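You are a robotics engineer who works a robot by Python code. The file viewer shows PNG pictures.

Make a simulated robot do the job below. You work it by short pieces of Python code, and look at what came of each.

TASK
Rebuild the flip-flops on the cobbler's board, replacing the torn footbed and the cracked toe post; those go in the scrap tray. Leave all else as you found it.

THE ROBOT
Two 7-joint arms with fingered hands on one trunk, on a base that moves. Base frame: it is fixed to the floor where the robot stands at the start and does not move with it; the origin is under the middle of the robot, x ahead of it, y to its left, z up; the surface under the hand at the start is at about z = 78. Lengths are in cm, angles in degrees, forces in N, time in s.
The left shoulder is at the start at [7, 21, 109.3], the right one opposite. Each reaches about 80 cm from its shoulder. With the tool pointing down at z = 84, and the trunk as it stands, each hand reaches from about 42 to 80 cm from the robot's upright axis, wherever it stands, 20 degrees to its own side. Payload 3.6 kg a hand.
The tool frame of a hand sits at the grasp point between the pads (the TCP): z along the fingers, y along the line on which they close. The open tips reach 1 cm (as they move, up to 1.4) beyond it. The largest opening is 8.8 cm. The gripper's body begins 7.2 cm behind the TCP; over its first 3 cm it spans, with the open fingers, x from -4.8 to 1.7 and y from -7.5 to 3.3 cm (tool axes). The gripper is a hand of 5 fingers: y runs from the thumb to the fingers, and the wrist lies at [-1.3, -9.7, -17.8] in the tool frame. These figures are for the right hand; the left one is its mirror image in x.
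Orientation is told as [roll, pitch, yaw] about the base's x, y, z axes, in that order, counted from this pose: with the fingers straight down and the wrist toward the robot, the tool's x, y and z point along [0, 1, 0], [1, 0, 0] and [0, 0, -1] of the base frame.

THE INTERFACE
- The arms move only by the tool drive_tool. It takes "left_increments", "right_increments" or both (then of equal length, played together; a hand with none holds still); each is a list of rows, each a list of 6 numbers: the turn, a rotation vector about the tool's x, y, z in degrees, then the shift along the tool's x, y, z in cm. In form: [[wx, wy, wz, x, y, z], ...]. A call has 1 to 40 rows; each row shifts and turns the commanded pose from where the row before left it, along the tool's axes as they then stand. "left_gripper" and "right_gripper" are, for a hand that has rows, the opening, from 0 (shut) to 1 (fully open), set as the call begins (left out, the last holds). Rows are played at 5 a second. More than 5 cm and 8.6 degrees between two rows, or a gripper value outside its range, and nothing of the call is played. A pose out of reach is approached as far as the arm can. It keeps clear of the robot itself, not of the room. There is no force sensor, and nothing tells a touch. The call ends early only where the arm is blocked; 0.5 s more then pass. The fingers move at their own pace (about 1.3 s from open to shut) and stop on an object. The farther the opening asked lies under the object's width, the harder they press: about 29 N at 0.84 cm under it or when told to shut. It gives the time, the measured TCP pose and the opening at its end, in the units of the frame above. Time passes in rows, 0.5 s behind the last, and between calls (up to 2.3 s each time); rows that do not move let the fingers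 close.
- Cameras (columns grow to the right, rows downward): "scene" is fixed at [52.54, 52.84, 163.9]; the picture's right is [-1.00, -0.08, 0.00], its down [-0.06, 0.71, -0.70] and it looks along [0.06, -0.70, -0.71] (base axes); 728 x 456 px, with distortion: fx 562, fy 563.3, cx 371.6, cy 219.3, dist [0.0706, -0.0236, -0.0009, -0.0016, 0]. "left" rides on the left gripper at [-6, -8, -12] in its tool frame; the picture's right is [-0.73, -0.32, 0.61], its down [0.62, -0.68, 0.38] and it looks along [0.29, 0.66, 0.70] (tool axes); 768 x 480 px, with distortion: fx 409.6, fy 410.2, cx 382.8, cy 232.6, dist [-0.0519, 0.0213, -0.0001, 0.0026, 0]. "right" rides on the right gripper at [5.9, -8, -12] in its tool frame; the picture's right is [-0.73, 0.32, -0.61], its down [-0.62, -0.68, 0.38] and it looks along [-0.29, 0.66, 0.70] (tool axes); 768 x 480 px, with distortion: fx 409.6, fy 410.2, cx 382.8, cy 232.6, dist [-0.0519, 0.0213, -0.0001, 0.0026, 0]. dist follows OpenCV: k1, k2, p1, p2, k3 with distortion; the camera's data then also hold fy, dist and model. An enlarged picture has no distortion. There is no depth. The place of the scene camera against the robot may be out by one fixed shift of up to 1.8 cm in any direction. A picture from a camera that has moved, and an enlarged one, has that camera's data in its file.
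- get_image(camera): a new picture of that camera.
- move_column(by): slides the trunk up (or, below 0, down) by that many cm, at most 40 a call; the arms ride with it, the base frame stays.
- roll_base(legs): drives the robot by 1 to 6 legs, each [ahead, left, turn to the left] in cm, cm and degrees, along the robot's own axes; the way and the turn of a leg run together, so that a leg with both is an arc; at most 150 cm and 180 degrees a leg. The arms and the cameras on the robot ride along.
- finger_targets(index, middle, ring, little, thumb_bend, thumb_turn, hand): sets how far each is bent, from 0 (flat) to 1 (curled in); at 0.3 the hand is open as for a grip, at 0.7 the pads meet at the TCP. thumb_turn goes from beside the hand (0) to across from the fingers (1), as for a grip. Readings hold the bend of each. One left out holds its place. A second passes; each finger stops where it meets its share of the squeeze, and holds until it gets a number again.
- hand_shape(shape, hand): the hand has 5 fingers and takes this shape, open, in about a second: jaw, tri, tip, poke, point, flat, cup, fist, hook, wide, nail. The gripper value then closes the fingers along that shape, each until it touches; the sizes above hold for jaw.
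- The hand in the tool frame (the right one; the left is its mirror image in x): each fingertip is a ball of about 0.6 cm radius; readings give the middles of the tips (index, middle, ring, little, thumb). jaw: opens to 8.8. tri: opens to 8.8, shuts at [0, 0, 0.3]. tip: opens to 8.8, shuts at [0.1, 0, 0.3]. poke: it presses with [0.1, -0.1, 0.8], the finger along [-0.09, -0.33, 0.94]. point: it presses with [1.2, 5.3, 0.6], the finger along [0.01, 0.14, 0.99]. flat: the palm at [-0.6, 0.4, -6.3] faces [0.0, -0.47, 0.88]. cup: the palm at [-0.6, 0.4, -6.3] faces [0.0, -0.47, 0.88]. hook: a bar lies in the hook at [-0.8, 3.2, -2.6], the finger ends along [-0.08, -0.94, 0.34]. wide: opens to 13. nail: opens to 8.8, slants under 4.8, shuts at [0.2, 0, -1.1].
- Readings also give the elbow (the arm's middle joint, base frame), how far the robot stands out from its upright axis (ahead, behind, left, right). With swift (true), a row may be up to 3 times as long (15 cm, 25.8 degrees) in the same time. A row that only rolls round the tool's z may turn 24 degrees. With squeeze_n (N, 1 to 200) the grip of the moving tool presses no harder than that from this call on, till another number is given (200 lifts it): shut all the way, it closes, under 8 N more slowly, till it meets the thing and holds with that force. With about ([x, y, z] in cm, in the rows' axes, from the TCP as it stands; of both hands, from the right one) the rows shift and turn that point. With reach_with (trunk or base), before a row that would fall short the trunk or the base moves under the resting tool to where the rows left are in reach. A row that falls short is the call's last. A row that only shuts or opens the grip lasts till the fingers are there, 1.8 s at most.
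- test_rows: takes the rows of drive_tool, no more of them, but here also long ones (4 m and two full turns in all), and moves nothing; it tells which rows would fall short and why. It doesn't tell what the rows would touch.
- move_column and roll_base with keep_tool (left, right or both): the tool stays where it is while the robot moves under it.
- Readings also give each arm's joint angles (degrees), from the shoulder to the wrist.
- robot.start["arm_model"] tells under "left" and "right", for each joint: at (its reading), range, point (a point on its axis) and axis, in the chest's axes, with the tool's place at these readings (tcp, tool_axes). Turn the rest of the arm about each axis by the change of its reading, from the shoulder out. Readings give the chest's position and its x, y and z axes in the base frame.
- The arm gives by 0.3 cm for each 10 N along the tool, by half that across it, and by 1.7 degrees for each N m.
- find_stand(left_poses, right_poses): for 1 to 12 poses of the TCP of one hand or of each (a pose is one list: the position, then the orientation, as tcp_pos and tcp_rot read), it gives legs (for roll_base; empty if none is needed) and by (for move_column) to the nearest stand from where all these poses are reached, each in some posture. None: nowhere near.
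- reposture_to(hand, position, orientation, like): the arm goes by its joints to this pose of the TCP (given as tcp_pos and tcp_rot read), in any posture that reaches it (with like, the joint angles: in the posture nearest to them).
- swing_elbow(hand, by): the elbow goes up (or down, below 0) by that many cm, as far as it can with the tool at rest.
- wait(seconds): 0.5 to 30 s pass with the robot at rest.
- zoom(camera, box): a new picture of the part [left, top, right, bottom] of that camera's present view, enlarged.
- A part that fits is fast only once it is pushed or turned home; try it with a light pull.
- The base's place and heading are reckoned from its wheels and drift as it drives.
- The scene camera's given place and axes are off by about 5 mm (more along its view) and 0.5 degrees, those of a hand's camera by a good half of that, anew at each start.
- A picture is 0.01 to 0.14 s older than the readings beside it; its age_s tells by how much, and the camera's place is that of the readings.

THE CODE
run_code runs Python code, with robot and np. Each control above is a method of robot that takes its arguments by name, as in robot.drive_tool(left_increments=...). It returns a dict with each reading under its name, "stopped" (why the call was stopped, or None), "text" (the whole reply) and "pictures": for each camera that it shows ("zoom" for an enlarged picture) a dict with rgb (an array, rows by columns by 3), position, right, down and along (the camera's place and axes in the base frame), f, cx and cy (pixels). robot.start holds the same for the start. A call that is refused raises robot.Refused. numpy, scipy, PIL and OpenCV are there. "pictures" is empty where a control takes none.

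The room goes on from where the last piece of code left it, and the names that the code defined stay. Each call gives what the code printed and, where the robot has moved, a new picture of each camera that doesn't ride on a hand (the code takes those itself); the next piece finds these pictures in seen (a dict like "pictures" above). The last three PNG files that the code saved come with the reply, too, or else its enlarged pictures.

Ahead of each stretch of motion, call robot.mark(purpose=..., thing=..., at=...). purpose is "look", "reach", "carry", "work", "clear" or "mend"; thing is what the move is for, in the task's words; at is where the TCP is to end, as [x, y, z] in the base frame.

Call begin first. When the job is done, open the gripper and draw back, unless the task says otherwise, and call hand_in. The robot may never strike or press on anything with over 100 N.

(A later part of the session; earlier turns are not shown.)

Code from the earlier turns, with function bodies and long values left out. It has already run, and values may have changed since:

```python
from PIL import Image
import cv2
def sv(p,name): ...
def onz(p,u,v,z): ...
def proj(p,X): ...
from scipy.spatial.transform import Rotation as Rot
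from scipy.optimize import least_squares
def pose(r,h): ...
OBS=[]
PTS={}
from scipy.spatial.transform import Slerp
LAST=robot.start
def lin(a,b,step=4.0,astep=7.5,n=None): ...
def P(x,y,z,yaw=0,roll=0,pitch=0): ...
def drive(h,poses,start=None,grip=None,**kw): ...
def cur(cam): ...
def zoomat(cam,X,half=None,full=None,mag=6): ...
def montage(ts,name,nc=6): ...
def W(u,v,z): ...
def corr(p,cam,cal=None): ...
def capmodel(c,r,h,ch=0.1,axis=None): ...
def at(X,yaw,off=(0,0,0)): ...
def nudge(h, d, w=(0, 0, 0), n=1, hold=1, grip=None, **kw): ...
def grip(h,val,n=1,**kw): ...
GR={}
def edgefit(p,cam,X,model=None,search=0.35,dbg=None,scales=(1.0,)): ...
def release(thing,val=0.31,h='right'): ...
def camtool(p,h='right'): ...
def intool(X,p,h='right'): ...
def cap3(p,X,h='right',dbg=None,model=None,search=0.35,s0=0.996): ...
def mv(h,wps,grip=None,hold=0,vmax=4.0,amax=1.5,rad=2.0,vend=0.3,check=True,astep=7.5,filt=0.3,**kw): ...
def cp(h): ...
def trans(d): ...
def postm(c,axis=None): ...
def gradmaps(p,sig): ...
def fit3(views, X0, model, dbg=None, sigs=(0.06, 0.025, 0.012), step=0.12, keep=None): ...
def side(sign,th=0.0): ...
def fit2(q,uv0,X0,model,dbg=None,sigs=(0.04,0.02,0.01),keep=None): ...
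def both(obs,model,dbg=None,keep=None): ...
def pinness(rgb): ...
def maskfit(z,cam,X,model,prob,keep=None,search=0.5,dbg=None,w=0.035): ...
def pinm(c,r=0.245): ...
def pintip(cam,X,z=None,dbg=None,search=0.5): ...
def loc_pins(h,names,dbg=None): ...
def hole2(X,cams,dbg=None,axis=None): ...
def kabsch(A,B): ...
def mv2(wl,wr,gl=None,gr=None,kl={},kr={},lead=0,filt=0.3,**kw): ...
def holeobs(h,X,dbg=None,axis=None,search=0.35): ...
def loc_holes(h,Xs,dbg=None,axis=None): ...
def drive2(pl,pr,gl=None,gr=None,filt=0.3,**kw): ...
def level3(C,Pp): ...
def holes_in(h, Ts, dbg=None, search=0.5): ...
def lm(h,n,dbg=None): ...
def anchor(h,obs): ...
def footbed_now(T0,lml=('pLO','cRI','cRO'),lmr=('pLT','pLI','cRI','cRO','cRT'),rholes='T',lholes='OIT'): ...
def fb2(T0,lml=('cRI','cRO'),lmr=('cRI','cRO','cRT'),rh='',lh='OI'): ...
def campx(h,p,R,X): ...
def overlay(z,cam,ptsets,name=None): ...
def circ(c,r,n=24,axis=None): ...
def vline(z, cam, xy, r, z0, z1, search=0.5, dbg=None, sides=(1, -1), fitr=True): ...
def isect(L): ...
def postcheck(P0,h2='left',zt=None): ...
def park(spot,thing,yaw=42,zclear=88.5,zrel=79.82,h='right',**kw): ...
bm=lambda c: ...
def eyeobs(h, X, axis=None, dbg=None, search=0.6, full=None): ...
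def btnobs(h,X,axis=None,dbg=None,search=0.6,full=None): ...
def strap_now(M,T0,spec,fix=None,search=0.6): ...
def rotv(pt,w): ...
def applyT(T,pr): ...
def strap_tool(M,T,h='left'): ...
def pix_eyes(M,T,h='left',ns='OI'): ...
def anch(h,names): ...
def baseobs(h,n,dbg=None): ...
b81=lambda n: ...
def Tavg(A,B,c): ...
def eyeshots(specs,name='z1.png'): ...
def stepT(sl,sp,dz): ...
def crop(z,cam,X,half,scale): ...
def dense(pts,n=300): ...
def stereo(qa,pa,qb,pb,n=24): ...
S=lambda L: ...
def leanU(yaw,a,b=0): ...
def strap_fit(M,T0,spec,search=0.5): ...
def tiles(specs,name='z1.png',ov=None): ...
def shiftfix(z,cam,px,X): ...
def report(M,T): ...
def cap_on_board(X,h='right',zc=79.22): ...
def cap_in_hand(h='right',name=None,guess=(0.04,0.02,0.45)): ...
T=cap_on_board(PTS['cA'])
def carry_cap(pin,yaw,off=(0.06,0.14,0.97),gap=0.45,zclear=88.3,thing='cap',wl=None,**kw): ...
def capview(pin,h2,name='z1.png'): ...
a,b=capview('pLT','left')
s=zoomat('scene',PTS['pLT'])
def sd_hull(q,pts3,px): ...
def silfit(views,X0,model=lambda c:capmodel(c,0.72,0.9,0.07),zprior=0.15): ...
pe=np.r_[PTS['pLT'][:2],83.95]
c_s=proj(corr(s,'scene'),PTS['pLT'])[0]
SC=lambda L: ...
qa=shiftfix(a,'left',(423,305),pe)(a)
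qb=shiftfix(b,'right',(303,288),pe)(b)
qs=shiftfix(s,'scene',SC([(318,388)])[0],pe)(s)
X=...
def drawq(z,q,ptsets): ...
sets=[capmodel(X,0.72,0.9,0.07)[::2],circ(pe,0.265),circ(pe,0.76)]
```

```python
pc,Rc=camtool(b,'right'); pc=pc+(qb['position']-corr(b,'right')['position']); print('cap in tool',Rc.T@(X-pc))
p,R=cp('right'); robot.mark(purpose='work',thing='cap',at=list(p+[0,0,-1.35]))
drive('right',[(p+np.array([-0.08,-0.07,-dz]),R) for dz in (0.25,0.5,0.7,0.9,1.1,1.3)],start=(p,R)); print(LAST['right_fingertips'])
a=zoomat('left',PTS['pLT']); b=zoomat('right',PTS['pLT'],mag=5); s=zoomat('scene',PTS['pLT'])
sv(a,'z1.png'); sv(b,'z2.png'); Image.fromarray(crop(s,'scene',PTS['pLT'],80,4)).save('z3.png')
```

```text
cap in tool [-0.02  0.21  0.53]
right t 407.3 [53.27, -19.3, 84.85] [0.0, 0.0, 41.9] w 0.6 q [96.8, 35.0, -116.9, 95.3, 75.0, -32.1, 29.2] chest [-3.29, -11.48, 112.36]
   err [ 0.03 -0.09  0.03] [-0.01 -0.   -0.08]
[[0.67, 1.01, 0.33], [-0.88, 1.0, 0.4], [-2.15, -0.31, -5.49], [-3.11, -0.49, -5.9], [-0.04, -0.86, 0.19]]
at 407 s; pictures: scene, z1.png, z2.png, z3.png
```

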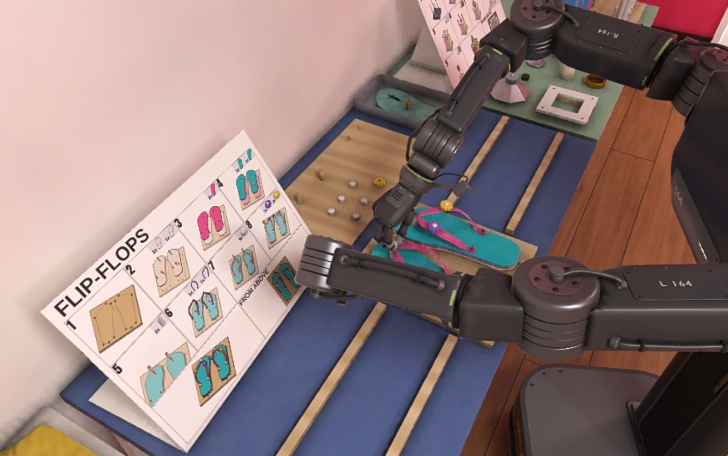

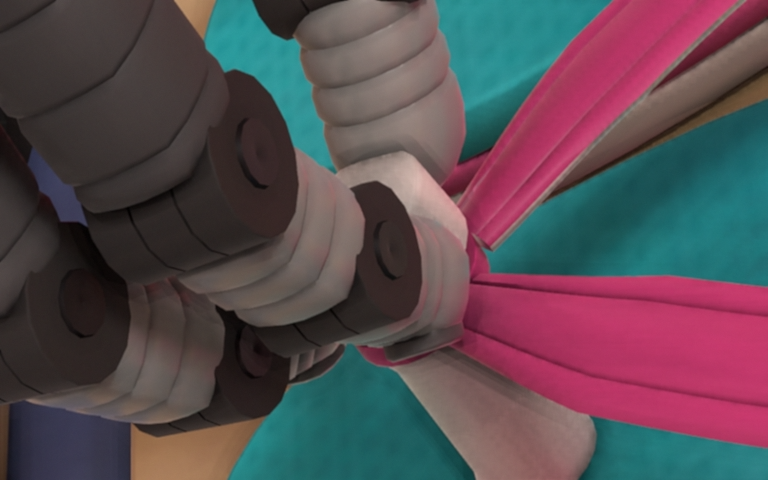

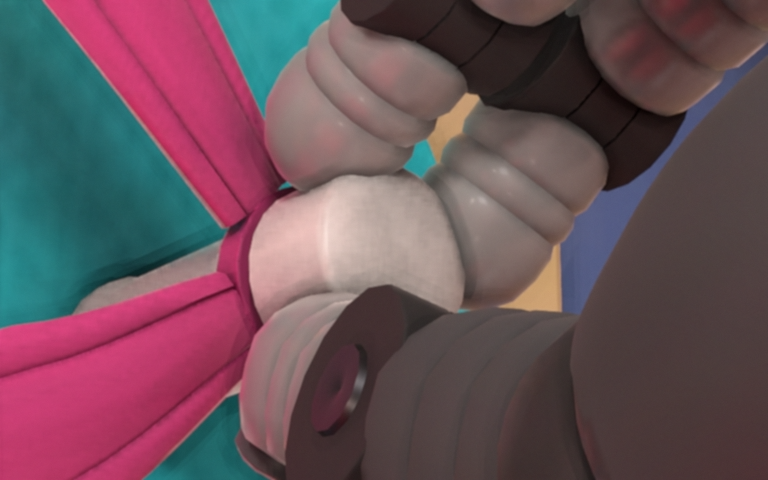

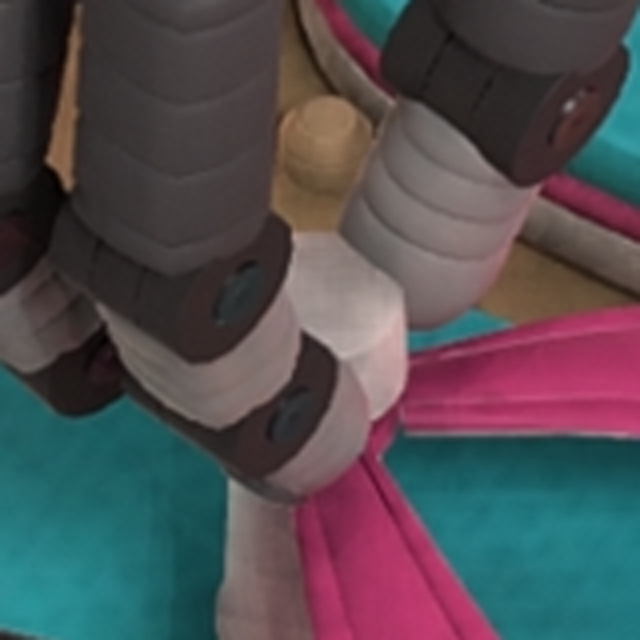

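```python
b0=b; nudge('right',[0,0,-0.35],n=2,hold=0); print(LAST['right_fingertips'])
a=zoomat('left',PTS['pLT']); b=zoomat('right',PTS['pLT'],mag=5); s=zoomat('scene',PTS['pLT'])
sv(a,'z1.png'); sv(b,'z2.png')
qs=shiftfix(s,'scene',SC([(318,388)])[0],pe)(s); im=drawq(s,qs,[capmodel(PTS['cLT'],0.72,0.9,0.07)[::3]]); Image.fromarray(crop(dict(s,rgb=im),'scene',PTS['pLT'],80,4)).save('z3.png')
```

```text
right t 408.2 [53.33, -19.19, 84.75] [0.0, -0.2, 42.0] w 0.68 q [96.4, 35.0, -116.9, 95.0, 74.7, -31.7, 29.1] chest [-3.34, -11.57, 112.29]
   err [0.09 0.02 0.28] [ 0.12 -0.15  0.02]
[[0.64, 0.77, 0.29], [-0.71, 0.92, 0.17], [-2.15, -0.31, -5.49], [-3.11, -0.49, -5.9], [0.05, -0.92, 0.21]]
   shift scene [ 0.02 -0.03  0.03]
at 408 s; pictures: scene, z1.png, z2.png, z3.png
```

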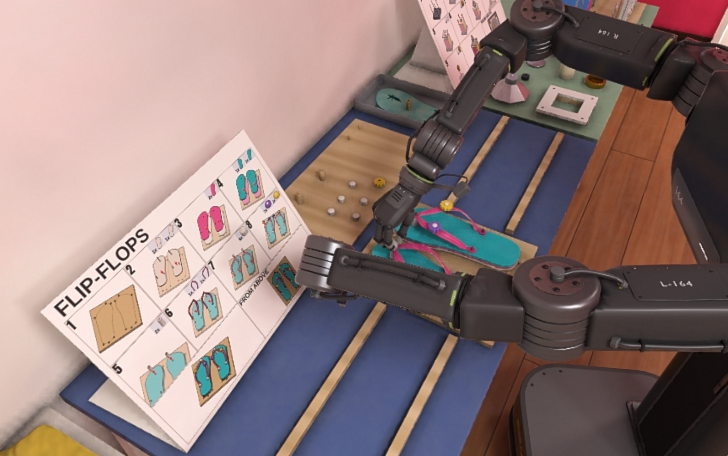

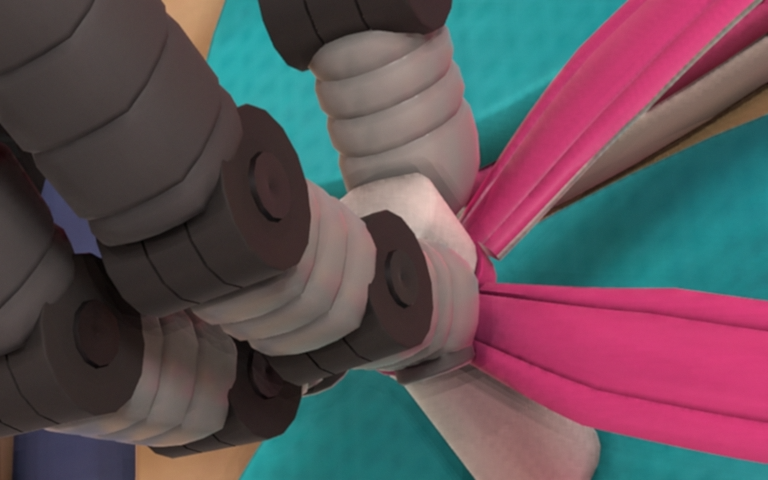

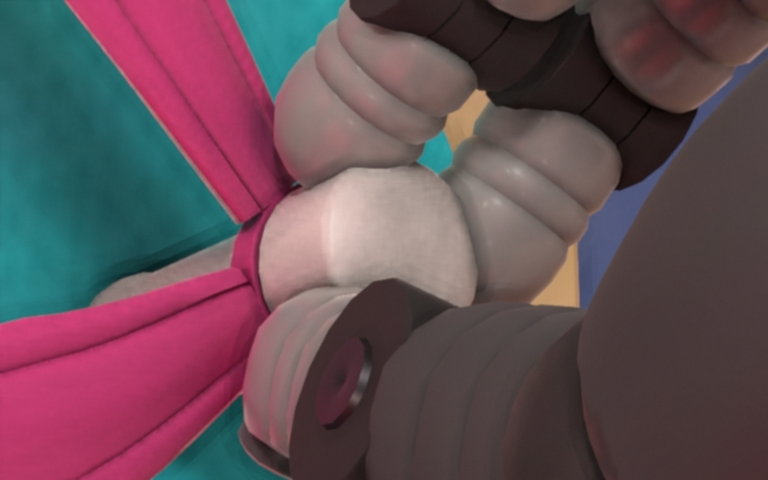

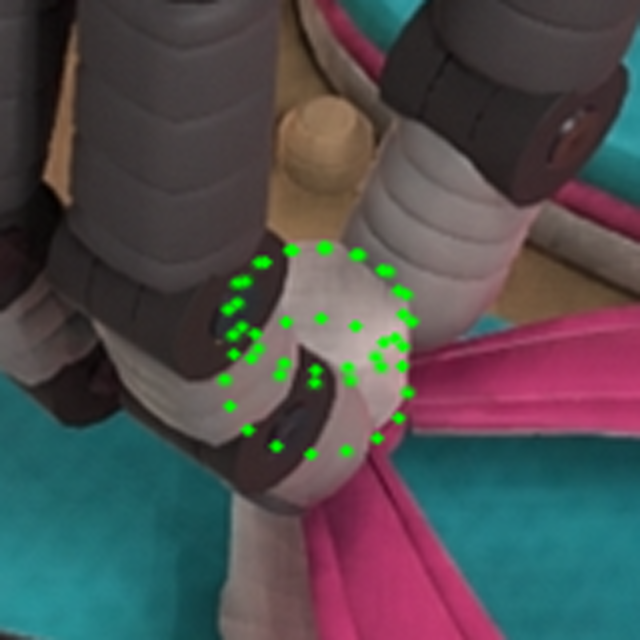

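```python
nudge('right',[0,0,0.7],n=3,hold=0,squeeze_n=4); print(LAST['right_fingertips'])
a=zoomat('left',PTS['pLT']); b=zoomat('right',PTS['pLT'],mag=5); s=zoomat('scene',PTS['pLT'])
sv(a,'z1.png'); sv(b,'z2.png')
qs=shiftfix(s,'scene',SC([(318,388)])[0],pe)(s); im=drawq(s,qs,[capmodel(PTS['cLT'],0.72,0.9,0.07)[::3]]); Image.fromarray(crop(dict(s,rgb=im),'scene',PTS['pLT'],80,4)).save('z3.png')
```

```text
right t 409.4 [53.27, -19.24, 85.13] [0.0, 0.1, 41.9] w 0.68 q [97.0, 35.2, -116.6, 95.4, 75.4, -32.5, 28.8] chest [-3.13, -11.58, 112.32]
   err [ 0.03 -0.03 -0.04] [-0.08  0.07 -0.08]
[[0.82, 0.99, 0.3], [-0.84, 0.97, 0.32], [-2.17, -0.49, -5.3], [-3.11, -0.64, -5.76], [-0.05, -0.88, 0.15]]
   shift scene [ 0.02 -0.03  0.03]
at 409 s; pictures: scene, z1.png, z2.png, z3.png
```

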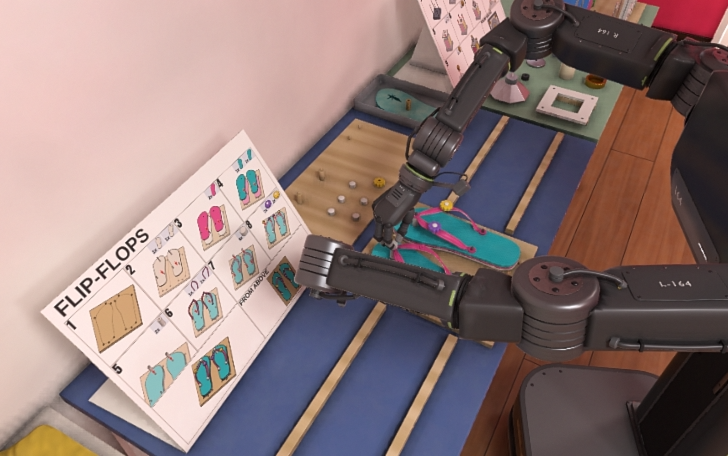

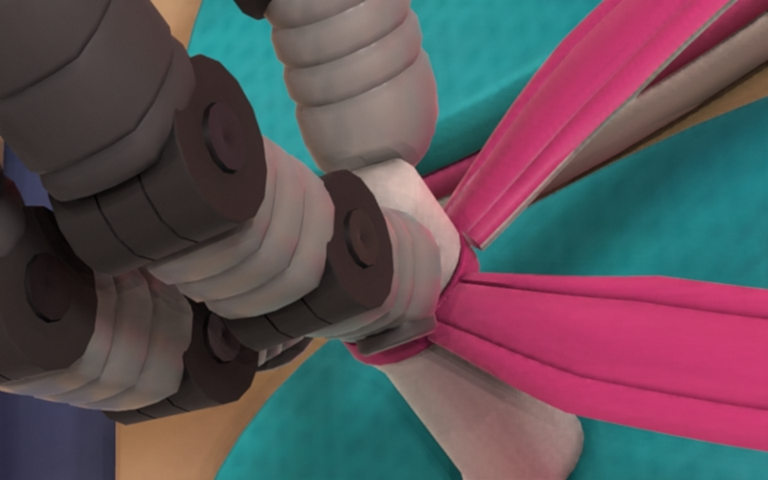

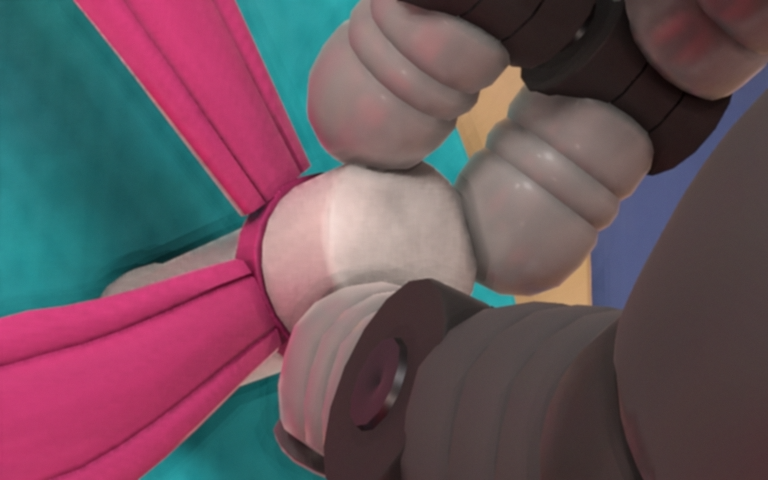

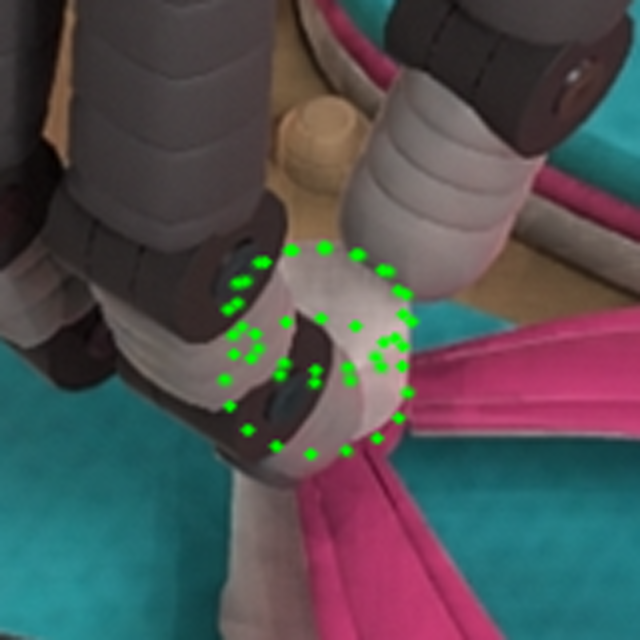

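```python
release('cap',0.3)
b=zoomat('right',PTS['cLT'],mag=5); print(cap3(b,PTS['cLT'],'right'))
print(GR.keys(),[ (n,c) for n,c,*_ in OBS if n in ('cLT','cRT')])
old=[z for n,c,z,*_ in OBS if n=='cLT']
s=zoomat('scene',PTS['cLT']); a=zoomat('left',PTS['cLT'])
ims=[crop(b,'right',PTS['cLT'],200,1),crop(s,'scene',PTS['cLT'],50,4),crop(a,'left',PTS['cLT'],200,1)]
for n,c,z,*_ in OBS:
    if n=='cLT': ims.append(crop(z,c,PTS['cLT'],200 if c!='scene' else 50,1 if c!='scene' else 4))
montage(ims[:9],'z1.png',3)
```

```text
right t 410.7 [53.31, -19.39, 85.14] [0.0, 0.1, 41.9] w 2.66 q [97.1, 35.2, -116.6, 95.4, 75.5, -32.5, 28.7] chest [-3.15, -11.59, 112.32]
   err [ 0.07 -0.18 -0.03] [-0.08  0.07 -0.08]
   tips [[0.8, 1.91, 0.37], [-0.76, 2.0, 0.3], [-2.09, -0.48, -4.77], [-3.05, -0.62, -5.49], [0.01, -2.0, 0.22]]
(array([ 53.47, -19.06,  84.29]), array([0.07, 0.18, 0.83]), (np.float64(385.6629577872422), np.float64(243.55605213329036), np.float64(0.9907944019084078), np.float64(0.8321795885402599)))
dict_keys(['LT', 'LO', 'LI', 'Ls', 'post', 'spin', 'fb', 'RT', 'RI', 'RO']) [('cLT', 'scene'), ('cLT', 'right'), ('cRT', 'right'), ('cRT', 'scene'), ('cLT', 'right')]
at 411 s; pictures: scene, z1.png
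```

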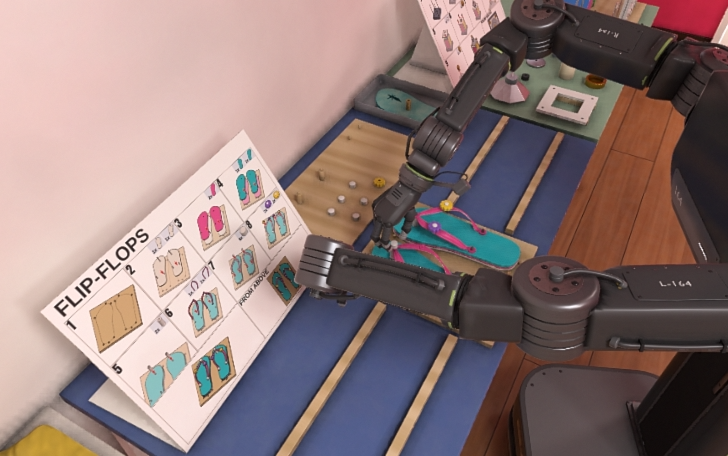

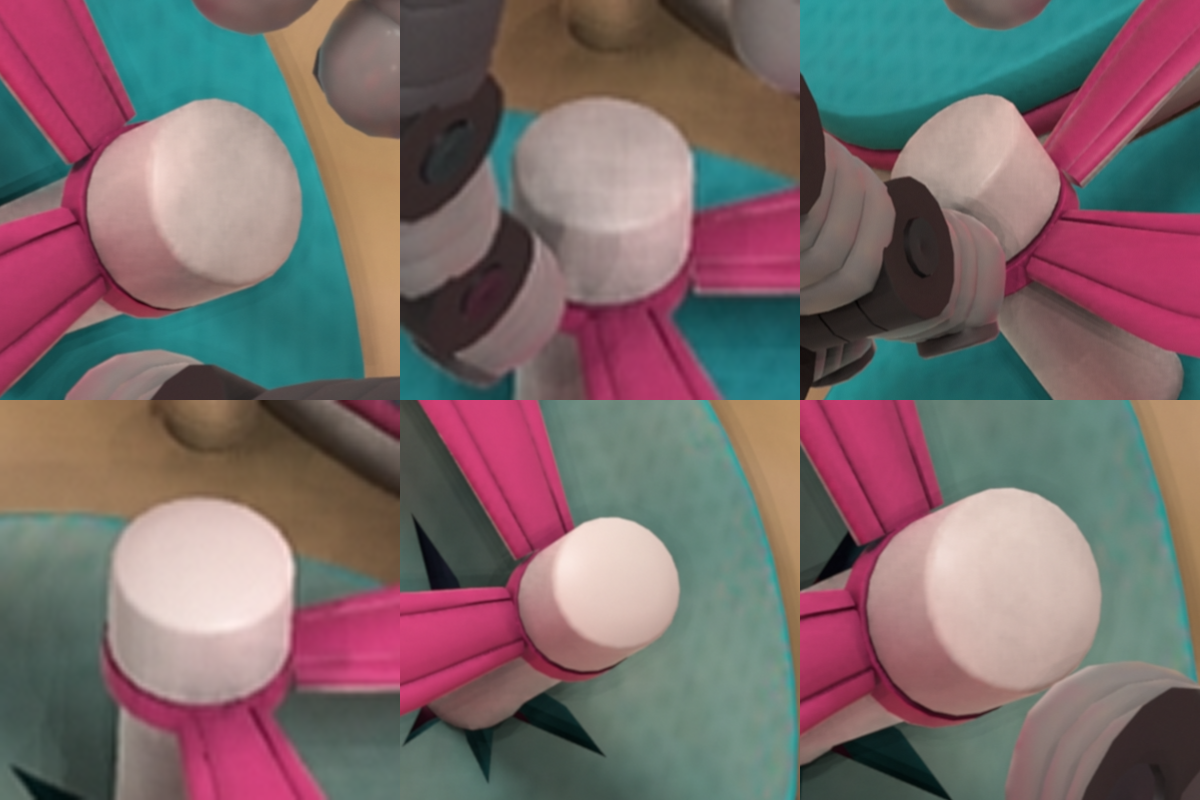

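```python
def goto_cap(X,yaw=42,wl=None,zclear=88.0):
    p,R=cp('right'); g=at(np.r_[X[:2],79.22],yaw,np.array([0.04,0.04,0.52])); sl=Slerp([0,1],Rot.from_matrix([R,g[1]]))
    robot.mark(purpose='reach',thing='cap',at=list(g[0])); dirn=g[0][:2]-p[:2]; L=np.linalg.norm(dirn); dirn/=L
    wps=[(np.r_[p[:2],max(p[2]+2.3,zclear-0.5)],R),(np.r_[g[0][:2]-dirn*min(6,0.4*L),zclear-0.3],sl(0.75).as_matrix()),(g[0]+[0,0,4.2],g[1]),(g[0]+[0,0,0.3],g[1])]
    if wl is None: mv('right',wps,grip=0.3,rad=1.8,amax=1.2,vend=0.15)
    else: mv2(wl,wps,gr=0.3,kl=dict(amax=0.8),kr=dict(rad=1.8,amax=1.2,vend=0.15))
def take_cap(X):
    T=cap_on_board(X)
    if np.abs(T[:2]).max()>0.75: raise RuntimeError('cap not where expected')
    nudge('right',cp('right')[1]@(T-np.array([0.04,0.04,0.52])),n=1,hold=0)
    grip('right',0,n=1,squeeze_n=9)
    if LAST['right_grip_width']>1.0: grip('right',0,n=1,squeeze_n=9)
    return cap_in_hand(name='z1.png')
goto_cap(PTS['cB'],wl=[(W(50,21,88.5),P(0,0,0,-97)[1])]); take_cap(PTS['cB']); sv(cur('left'),'z2.png')
```

```text
left t 413.1 [54.19, -1.59, 88.36] [-0.1, 0.1, -96.9] w 3.96 q [90.7, 29.5, -103.6, 66.0, 132.1, -63.4, -73.6] chest [-3.27, -11.41, 112.35]
   err [-0.02  0.04 -0.14] [ 0.03  0.13 -0.14] [0.11 0.09 0.1 ]
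right t 413.1 [62.04, -30.96, 79.94] [0.0, 0.1, 41.9] w 2.7 q [80.9, 35.8, -102.6, 61.9, 107.7, -35.5, -25.3] chest [-3.27, -11.41, 112.35]
   err [ 0.15  0.01 -0.1 ] [ 0.26 -0.01 -0.11] [-0.07  0.07 -0.1 ]
   cap in tool [ 0.2  -0.27  0.74] tcp z 79.96 [0.99 0.76]
right t 413.7 [61.76, -31.25, 79.89] [0.0, 0.1, 41.9] w 2.7 q [82.4, 36.4, -105.6, 63.4, 109.2, -34.0, -24.9] chest [-3.3, -11.49, 112.22]
   err [ 0.15 -0.19  0.1 ] [-0.07  0.07 -0.1 ]
right t 415.2 [61.76, -31.26, 79.94] [0.0, 0.1, 41.9] w 0.77 q [82.4, 36.4, -105.6, 63.4, 109.2, -34.1, -24.9] chest [-3.31, -11.49, 112.22]
   err [ 0.15 -0.2   0.15] [-0.07  0.07 -0.1 ]
   tips [[0.85, 1.02, 0.37], [-0.71, 0.86, 0.29], [-2.1, -0.55, -4.89], [-3.03, -0.72, -5.4], [0.02, -0.87, 0.12]]
   cap in hand [ 0.19 -0.06  0.42] [1.   0.43]
at 415 s; pictures: scene, z1.png, z2.png
```

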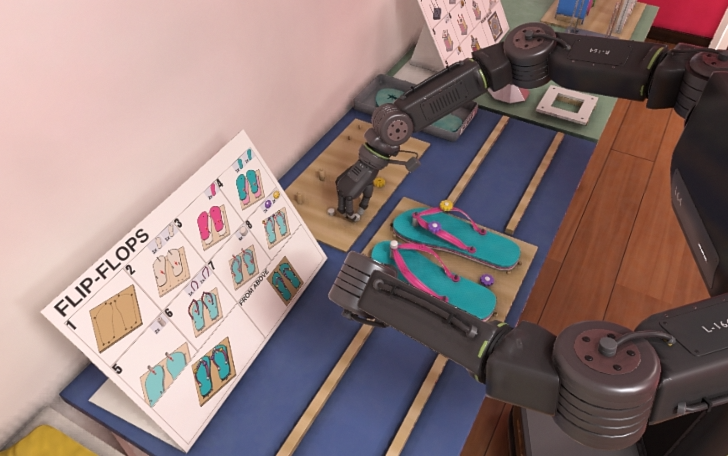

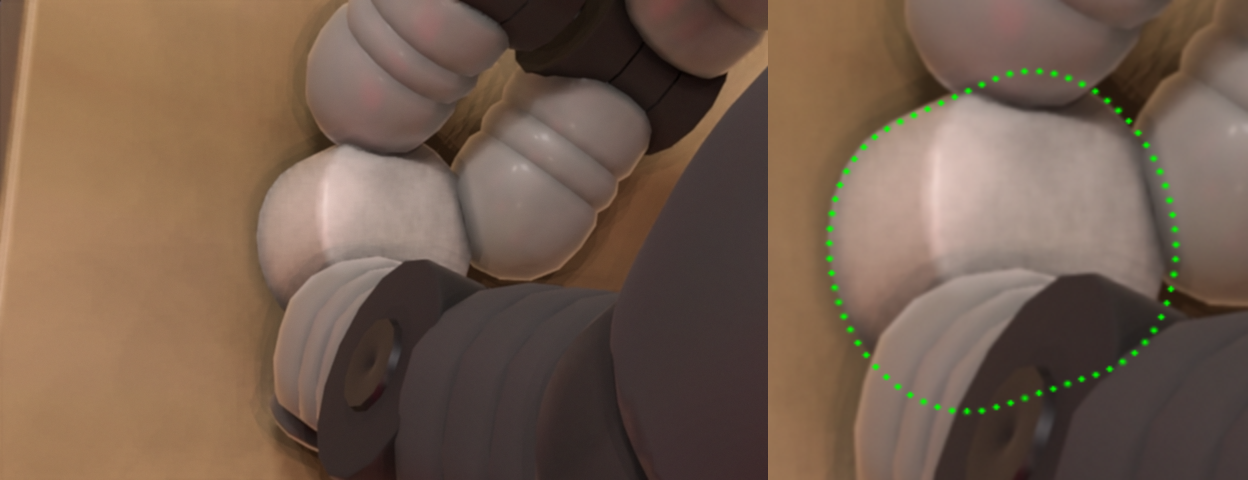

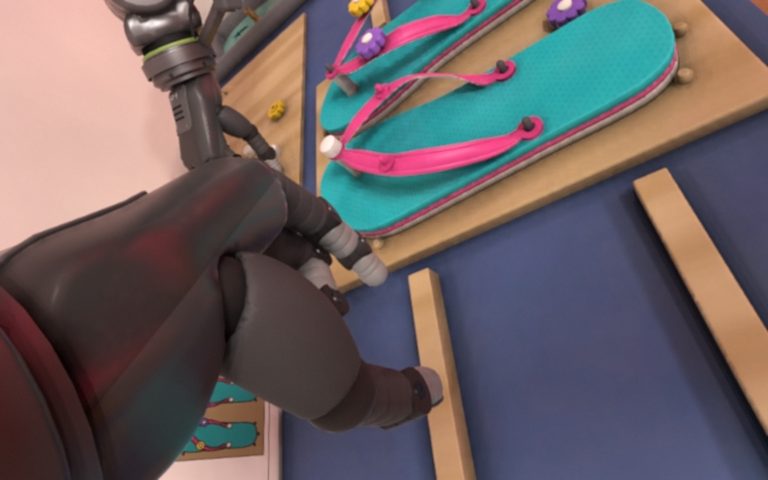

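```python
robot.mark(purpose='mend',thing='cap',at=list(cp('right')[0]-[0,0,0.25]))
grip('right',0.2,n=1); nudge('right',[0,0,-0.27],n=1,hold=0); grip('right',0,n=1,squeeze_n=9)
if LAST['right_grip_width']>1.0: grip('right',0,n=1,squeeze_n=9)
cap_in_hand(name='z1.png')
```

```text
right t 416.5 [61.76, -31.25, 79.9] [0.0, 0.1, 41.9] w 1.79 q [82.4, 36.4, -105.6, 63.4, 109.2, -34.0, -24.9] chest [-3.29, -11.48, 112.22]
   err [ 0.15 -0.19  0.11] [-0.07  0.07 -0.1 ]
   tips [[0.67, 1.54, 0.3], [-0.71, 1.37, 0.34], [-2.09, -0.61, -4.7], [-2.95, -0.66, -5.18], [0.01, -1.5, 0.2]]
right t 417.2 [61.57, -31.07, 79.62] [0.0, 0.1, 41.9] w 1.85 q [82.0, 36.4, -105.4, 63.2, 109.3, -33.9, -25.3] chest [-3.32, -11.48, 112.23]
   err [-0.04 -0.01  0.1 ] [-0.07  0.07 -0.1 ]
right t 418.1 [61.6, -31.16, 79.68] [0.0, 0.1, 41.9] w 0.53 q [82.1, 36.3, -105.4, 63.0, 109.3, -34.1, -25.3] chest [-3.35, -11.46, 112.23]
   err [-0.01 -0.1   0.16] [-0.07  0.07 -0.1 ]
   tips [[0.77, 0.77, 0.36], [-0.63, 0.72, 0.38], [-2.09, -0.61, -4.7], [-2.95, -0.66, -5.18], [-0.05, -1.43, 0.29]]
   cap in hand [ 0.08 -0.11  0.6 ] [0.99 0.55]
at 418 s; pictures: scene, z1.png
```

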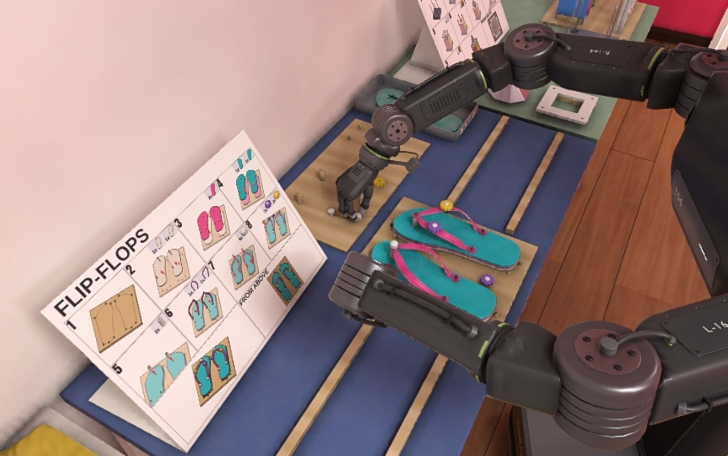

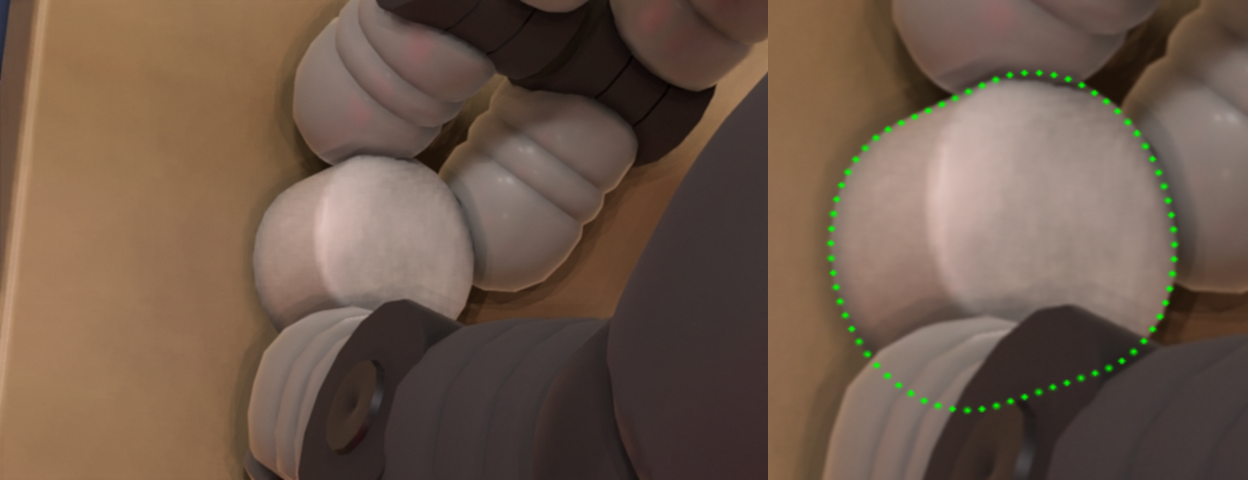

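```python
p,R=cp('right'); robot.mark(purpose='carry',thing='cap',at=list(PTS['cRT']+[0,0,0.5]))
drive('right',[(p+[0,0,dz],R) for dz in (0.1,0.2,0.5,1.0)],start=(p,R)); print(LAST['right_fingertips']); Tc_=cap_in_hand(name='z1.png')
```

```text
right t 419.4 [61.67, -31.11, 80.64] [0.0, 0.0, 42.0] w 0.74 q [83.3, 36.9, -105.4, 64.4, 108.5, -34.7, -23.9] chest [-3.29, -11.48, 112.22]
   err [ 0.06 -0.05  0.12] [0. 0. 0.]
[[0.84, 0.87, 0.32], [-0.75, 0.63, 0.14], [-2.03, -0.55, -5.36], [-3.16, -0.43, -5.93], [-0.09, -0.98, 0.19]]
   cap in hand [0.1  0.09 0.49] [0.99 0.5 ]
at 419 s; pictures: scene, z1.png
```

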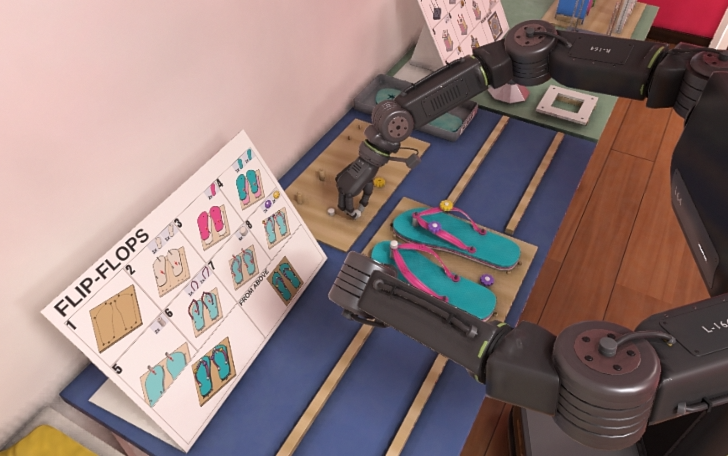

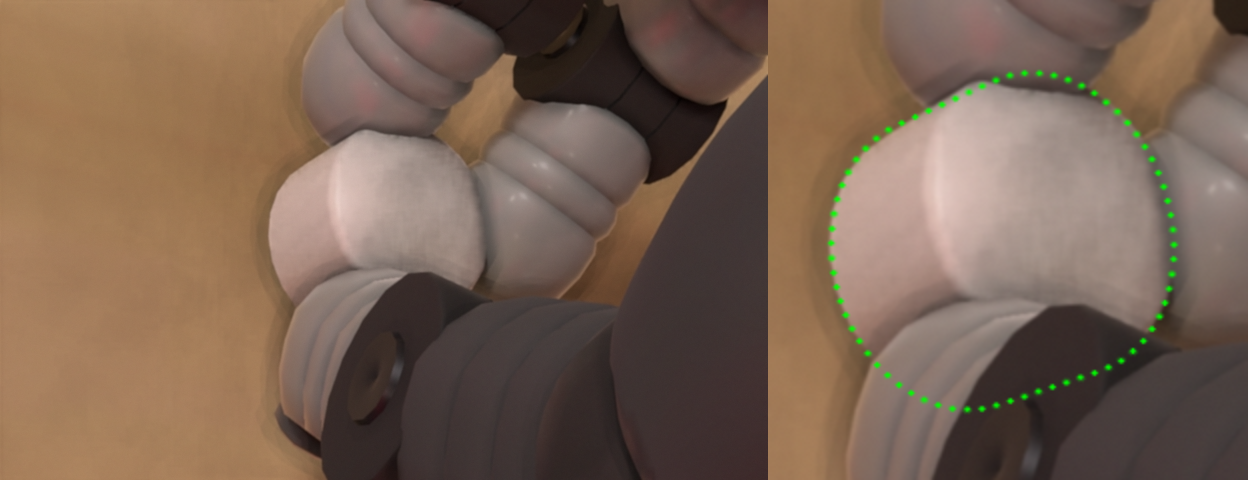

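```python
carry_cap('pRT',64,off=(0.1,0.09,0.95))
def views3(pin,zeye,cams=('right','left','scene')):
    global VW
    X=np.r_[PTS[pin][:2],zeye+0.7]; VW={}; ims=[]
    for h in cams:
        z=zoomat(h,X,mag=5 if h=='right' else 6); half={'right':200,'left':150,'scene':50}[h]; c=np.round(proj(corr(z,h),X)[0]); k=300/half
        t=cv2.resize(cv2.getRectSubPix(np.ascontiguousarray(z['rgb']),(2*half,2*half),(float(c[0]),float(c[1]))),(600,600),interpolation=cv2.INTER_CUBIC)
        for j in range(0,600,50):
            cv2.line(t,(j,0),(j,8),(255,255,255),1); cv2.line(t,(0,j),(8,j),(255,255,255),1)
        for a_ in proj(corr(z,h),circ(np.r_[X[:2],zeye],0.265,12)): b_=(a_-c)*k+299.5; cv2.circle(t,(int(b_[0]*16),int(b_[1]*16)),16,(0,255,0),-1,cv2.LINE_AA,4)
        VW[h]=(z,c,k); ims.append(t)
    montage(ims,'z1.png',3)
def capfit(pin,zeye,picks,zc=None):
    pe=np.r_[PTS[pin][:2],zeye]; vs=[]; ims=[]
    for h,(base,pts) in picks.items():
        z,c,k=VW[h]; f=lambda p_:c+(np.array(p_,float)-299.5)/k
        q=shiftfix(z,h,f(base),pe)(z); vs.append((q,[f(p_) for p_ in pts]))
    X=silfit(vs,np.r_[pe[:2],zc or cp('right')[0][2]-0.5]); print('   cap - pin tip',X-PTS[pin])
    for (q,_),h in zip(vs,picks):
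        z,c,k=VW[h]; im=drawq(z,q,[capmodel(X,0.72,0.9,0.07)[::2 if h!='scene' else 4]]); half=int(300/k); ims.append(cv2.resize(cv2.getRectSubPix(im,(2*half,2*half),(float(c[0]),float(c[1]))),(400,400)))
    montage(ims,'z2.png',3); return X-PTS[pin]
views3('pRT',83.95)
```

```text
right t 421.5 [49.77, -27.84, 86.24] [0.1, 0.1, 64.2] w 0.82 q [91.1, 52.1, -106.1, 97.0, 106.3, -40.6, -29.0] chest [-3.29, -11.51, 112.35]
   err [0.27 0.12 0.15] [-0.05  0.13  0.2 ]
   cam err [0.35 0.18 0.06]
    [[0.84, 0.87, 0.32], [-0.8, 0.49, 0.19], [-2.15, -0.41, -5.49], [-3.16, -0.43, -5.93], [0.01, -0.97, 0.22]]
at 422 s; pictures: scene, z1.png
```

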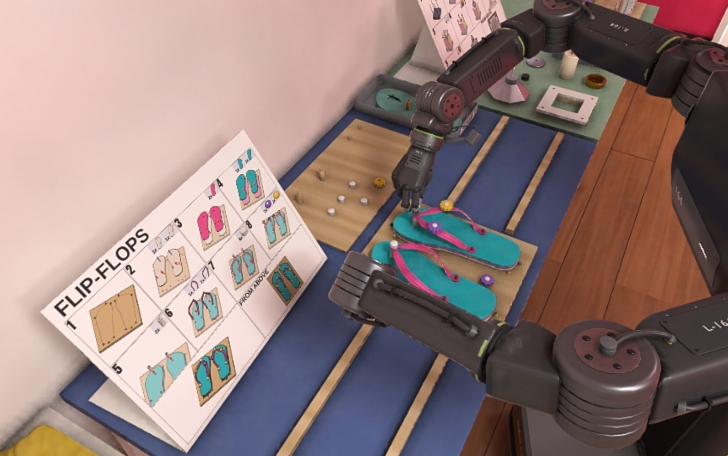

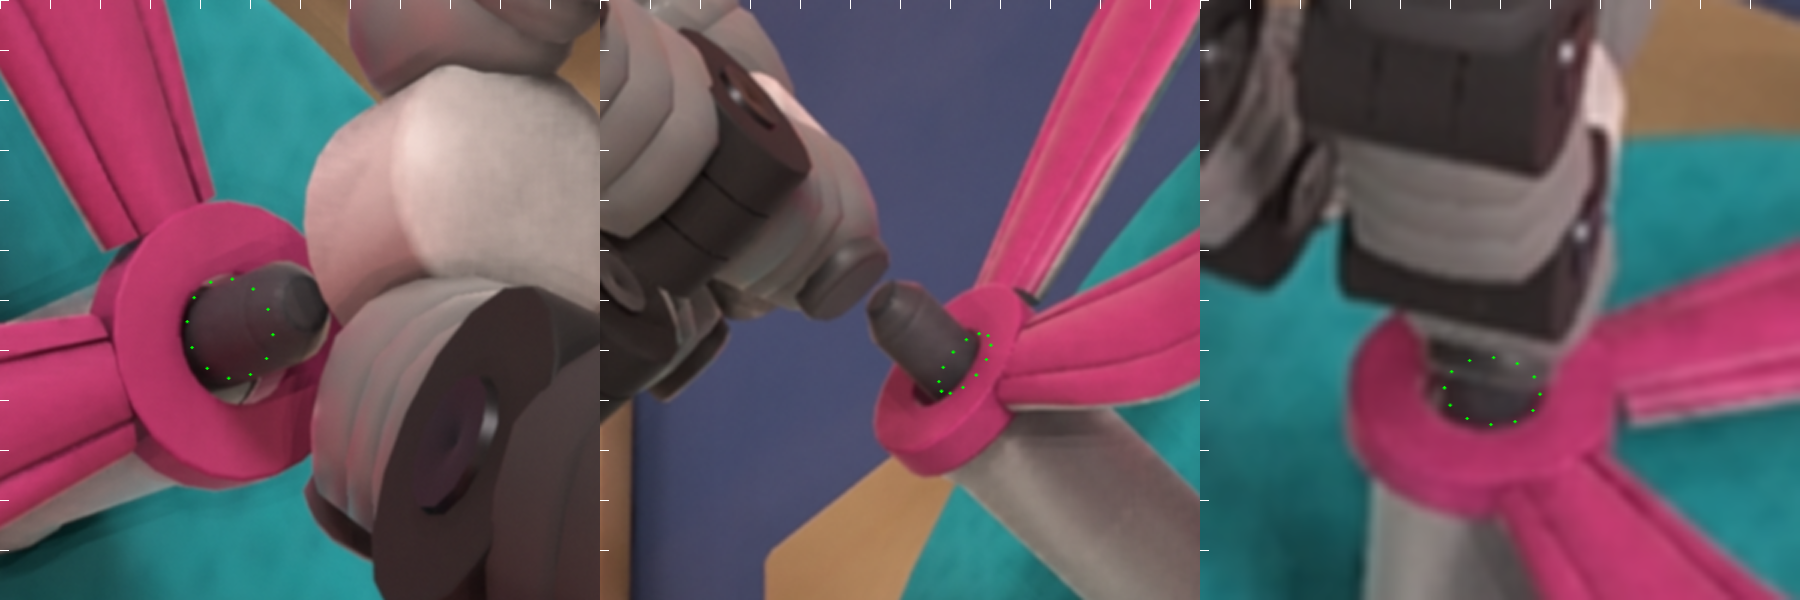

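```python
D=capfit('pRT',83.95,{'right':((226,335),[(306,220),(309,265),(328,312),(318,160),(345,125),(385,100),(440,67)]),'left':((349,368),[(180,85),(205,113),(228,138)]),'scene':((288,390),[(423,105),(421,140)])})
```

```text
shift right [0.01 0.04 0.02]
   shift left [-0.1   0.02 -0.05]
   shift scene [-0.02  0.   -0.  ]
   silfit res [ 0.01 -0.   -0.    0.    0.01  0.01 -0.02 -0.02 -0.    0.01  0.   -0.01  0.1 ]
   cap - pin tip [0.13 0.13 1.43]
at 422 s; pictures: z2.png
```

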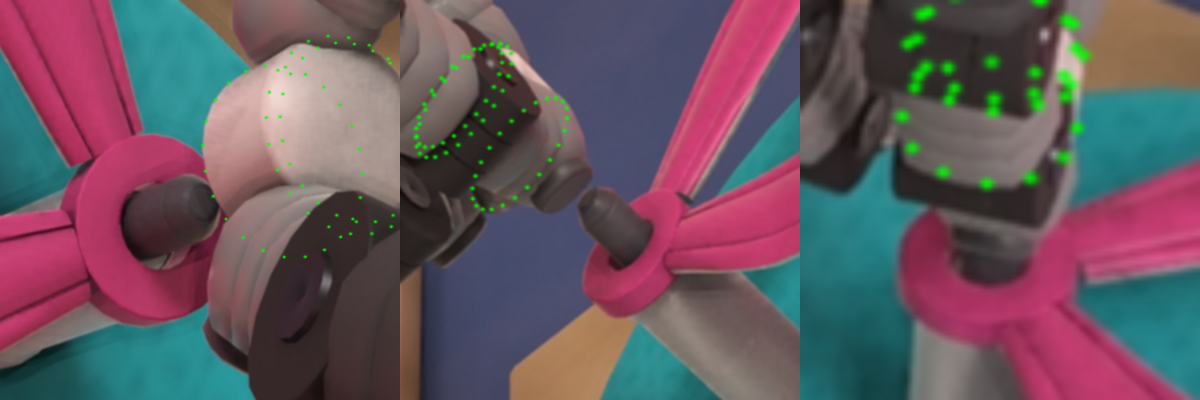

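```python
cap_in_hand(name='z1.png'); print(cp('right')[0])
```

```text
cap in hand [-0.03  0.36  0.82] [0.96 0.53]
[ 49.6  -27.91  86.12]
at 422 s; pictures: z1.png
```

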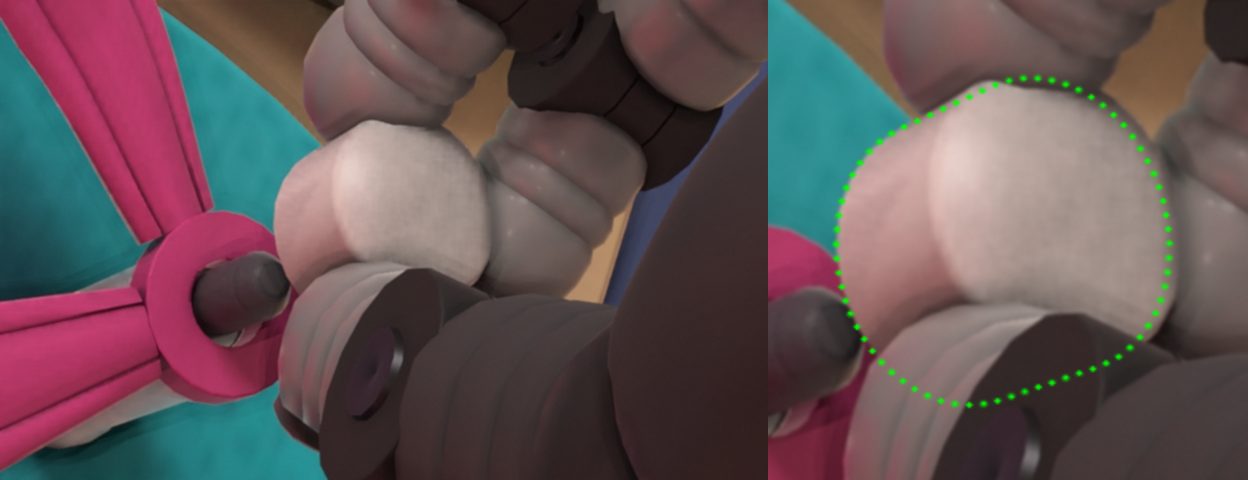

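```python
a0=cp('right'); T_=trans([-0.24,-0.13,-0.45])@rotv(a0[0]-[0,0,0.85],[0,4,0]); drive('right',lin(a0,applyT(T_,a0),n=2),start=a0); views3('pRT',83.95); print(LAST['right_fingertips'])
```

```text
right t 422.4 [49.4, -27.94, 85.81] [3.7, 1.4, 64.2] w 0.69 q [89.9, 51.1, -105.2, 94.5, 110.0, -43.7, -30.9] chest [-3.29, -11.51, 112.35]
   err [-0.01  0.1   0.14] [ 0.36 -0.11  0.07]
[[0.8, 1.02, 0.46], [-0.74, 0.57, 0.2], [-2.15, -0.41, -5.49], [-3.16, -0.43, -5.93], [0.01, -0.97, 0.22]]
at 422 s; pictures: scene, z1.png
```

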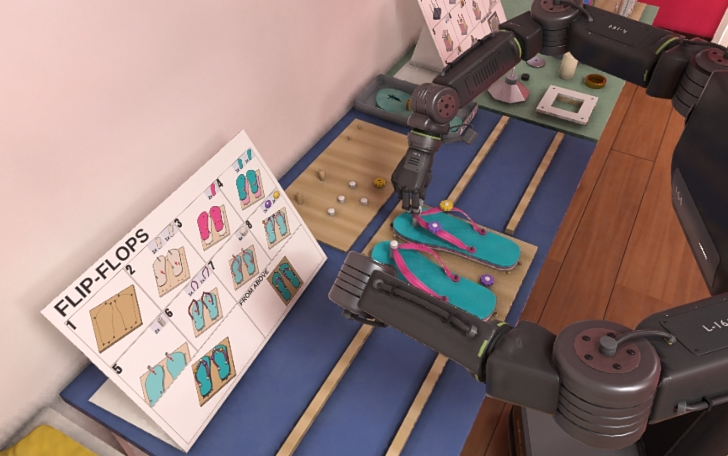

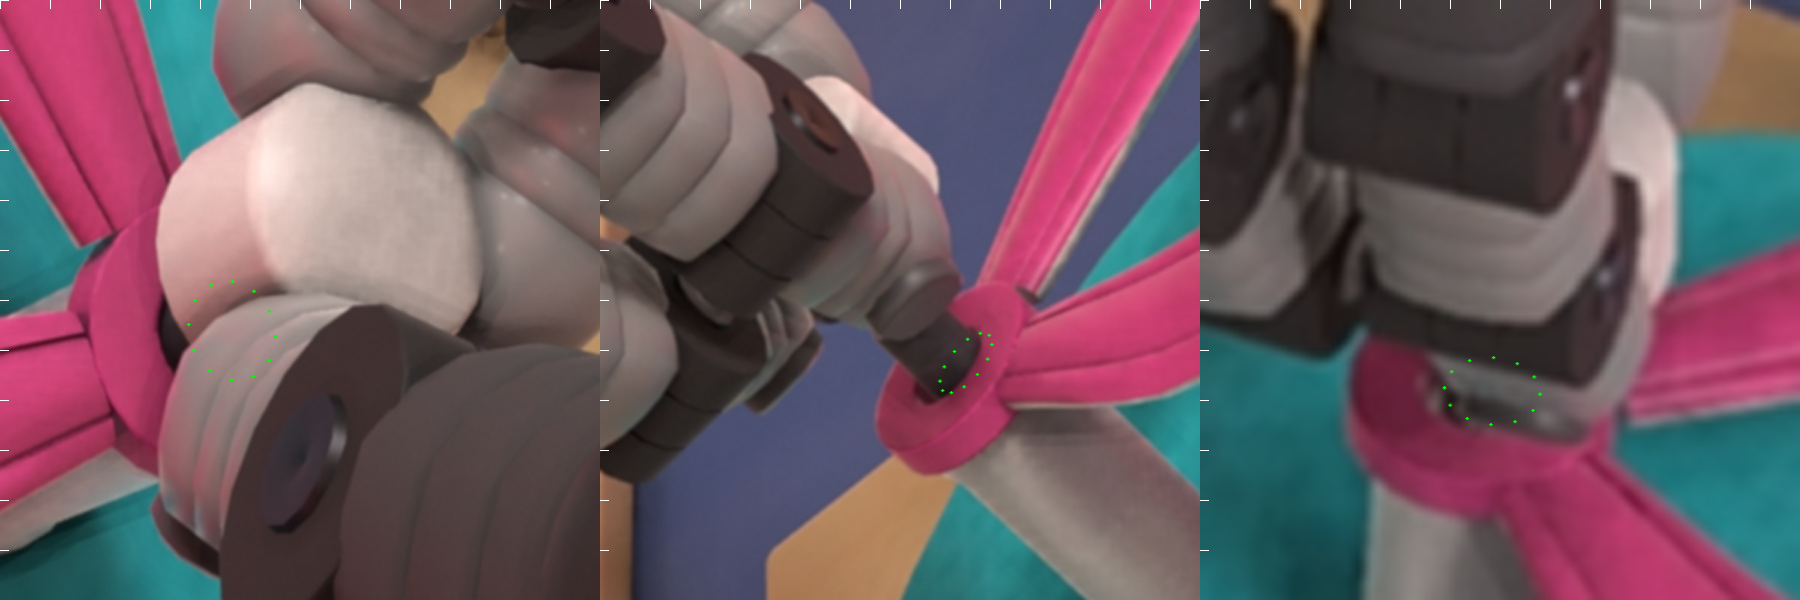

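```python
D=capfit('pRT',83.95,{'right':((202,333),[(157,240),(163,290),(186,335),(168,185),(195,148),(240,118),(295,88),(480,250)]),'left':((349,368),[(240,78),(275,108),(320,150),(337,175),(339,195)]),'scene':((288,390),[(477,170),(477,250),(465,295),(455,110)])})
```

```text
shift right [0.14 0.01 0.08]
   shift left [-0.11  0.03 -0.06]
   shift scene [-0.02  0.   -0.  ]
   silfit res [ 0.04  0.04  0.04  0.03  0.02  0.01  0.02  0.02 -0.03 -0.03 -0.04 -0.02 -0.03  0.02 -0.02 -0.01  0.05  0.07]
   cap - pin tip [-0.22  0.08  0.85]
at 422 s; pictures: z2.png
```

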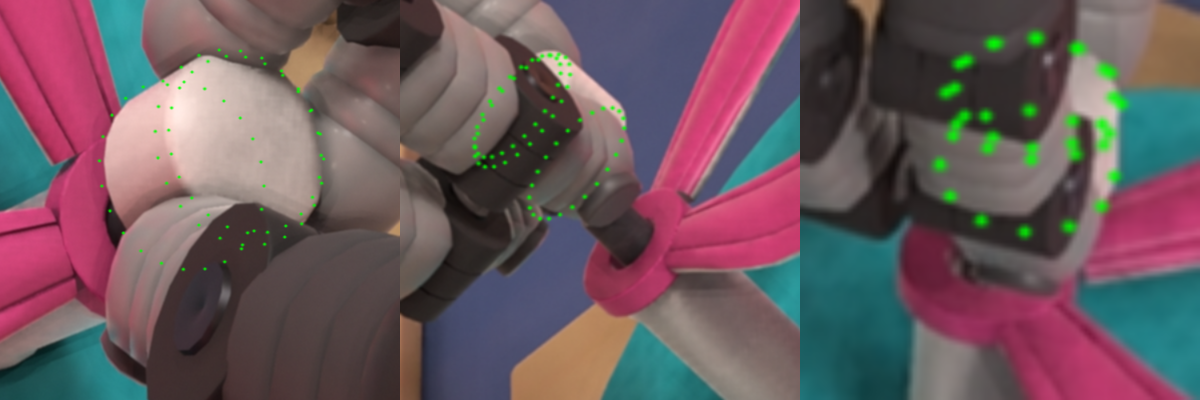

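```python
p,R=cp('right'); robot.mark(purpose='work',thing='cap',at=list(p+[0,0,-1.4]))
drive('right',[(p+np.array([0.19,-0.08,-dz]),R) for dz in (0.1,0.3,0.55,0.8,1.05,1.25,1.42)],start=(p,R)); print(LAST['right_fingertips'])
def seatview(pin,c,cams=('right','left','scene')):
    ims=[]
    for h in cams:
        z=zoomat(h,PTS[c],mag=5 if h=='right' else 6); half={'right':200,'left':150,'scene':50}[h]
        if h=='scene': z=dict(z,rgb=drawq(z,corr(z,h),[capmodel(PTS[c],0.72,0.9,0.07)[::4]]))
        ims.append(cv2.resize(crop(z,h,PTS[c],half,1),(500,500),interpolation=cv2.INTER_CUBIC))
    montage(ims,'z1.png',3)
seatview('pRT','cRT')
```

```text
right t 424.0 [49.54, -28.09, 84.56] [3.3, 1.4, 64.1] w 0.6 q [88.3, 50.7, -105.1, 93.3, 109.6, -42.7, -31.8] chest [-3.52, -11.3, 112.27]
   err [-0.06  0.03  0.31] [ 0.19 -0.47 -0.01]
[[0.61, 0.9, 0.36], [-0.75, 0.52, 0.17], [-2.15, -0.41, -5.49], [-3.25, -0.55, -5.88], [-0.18, -1.03, 0.15]]
at 424 s; pictures: scene, z1.png
```

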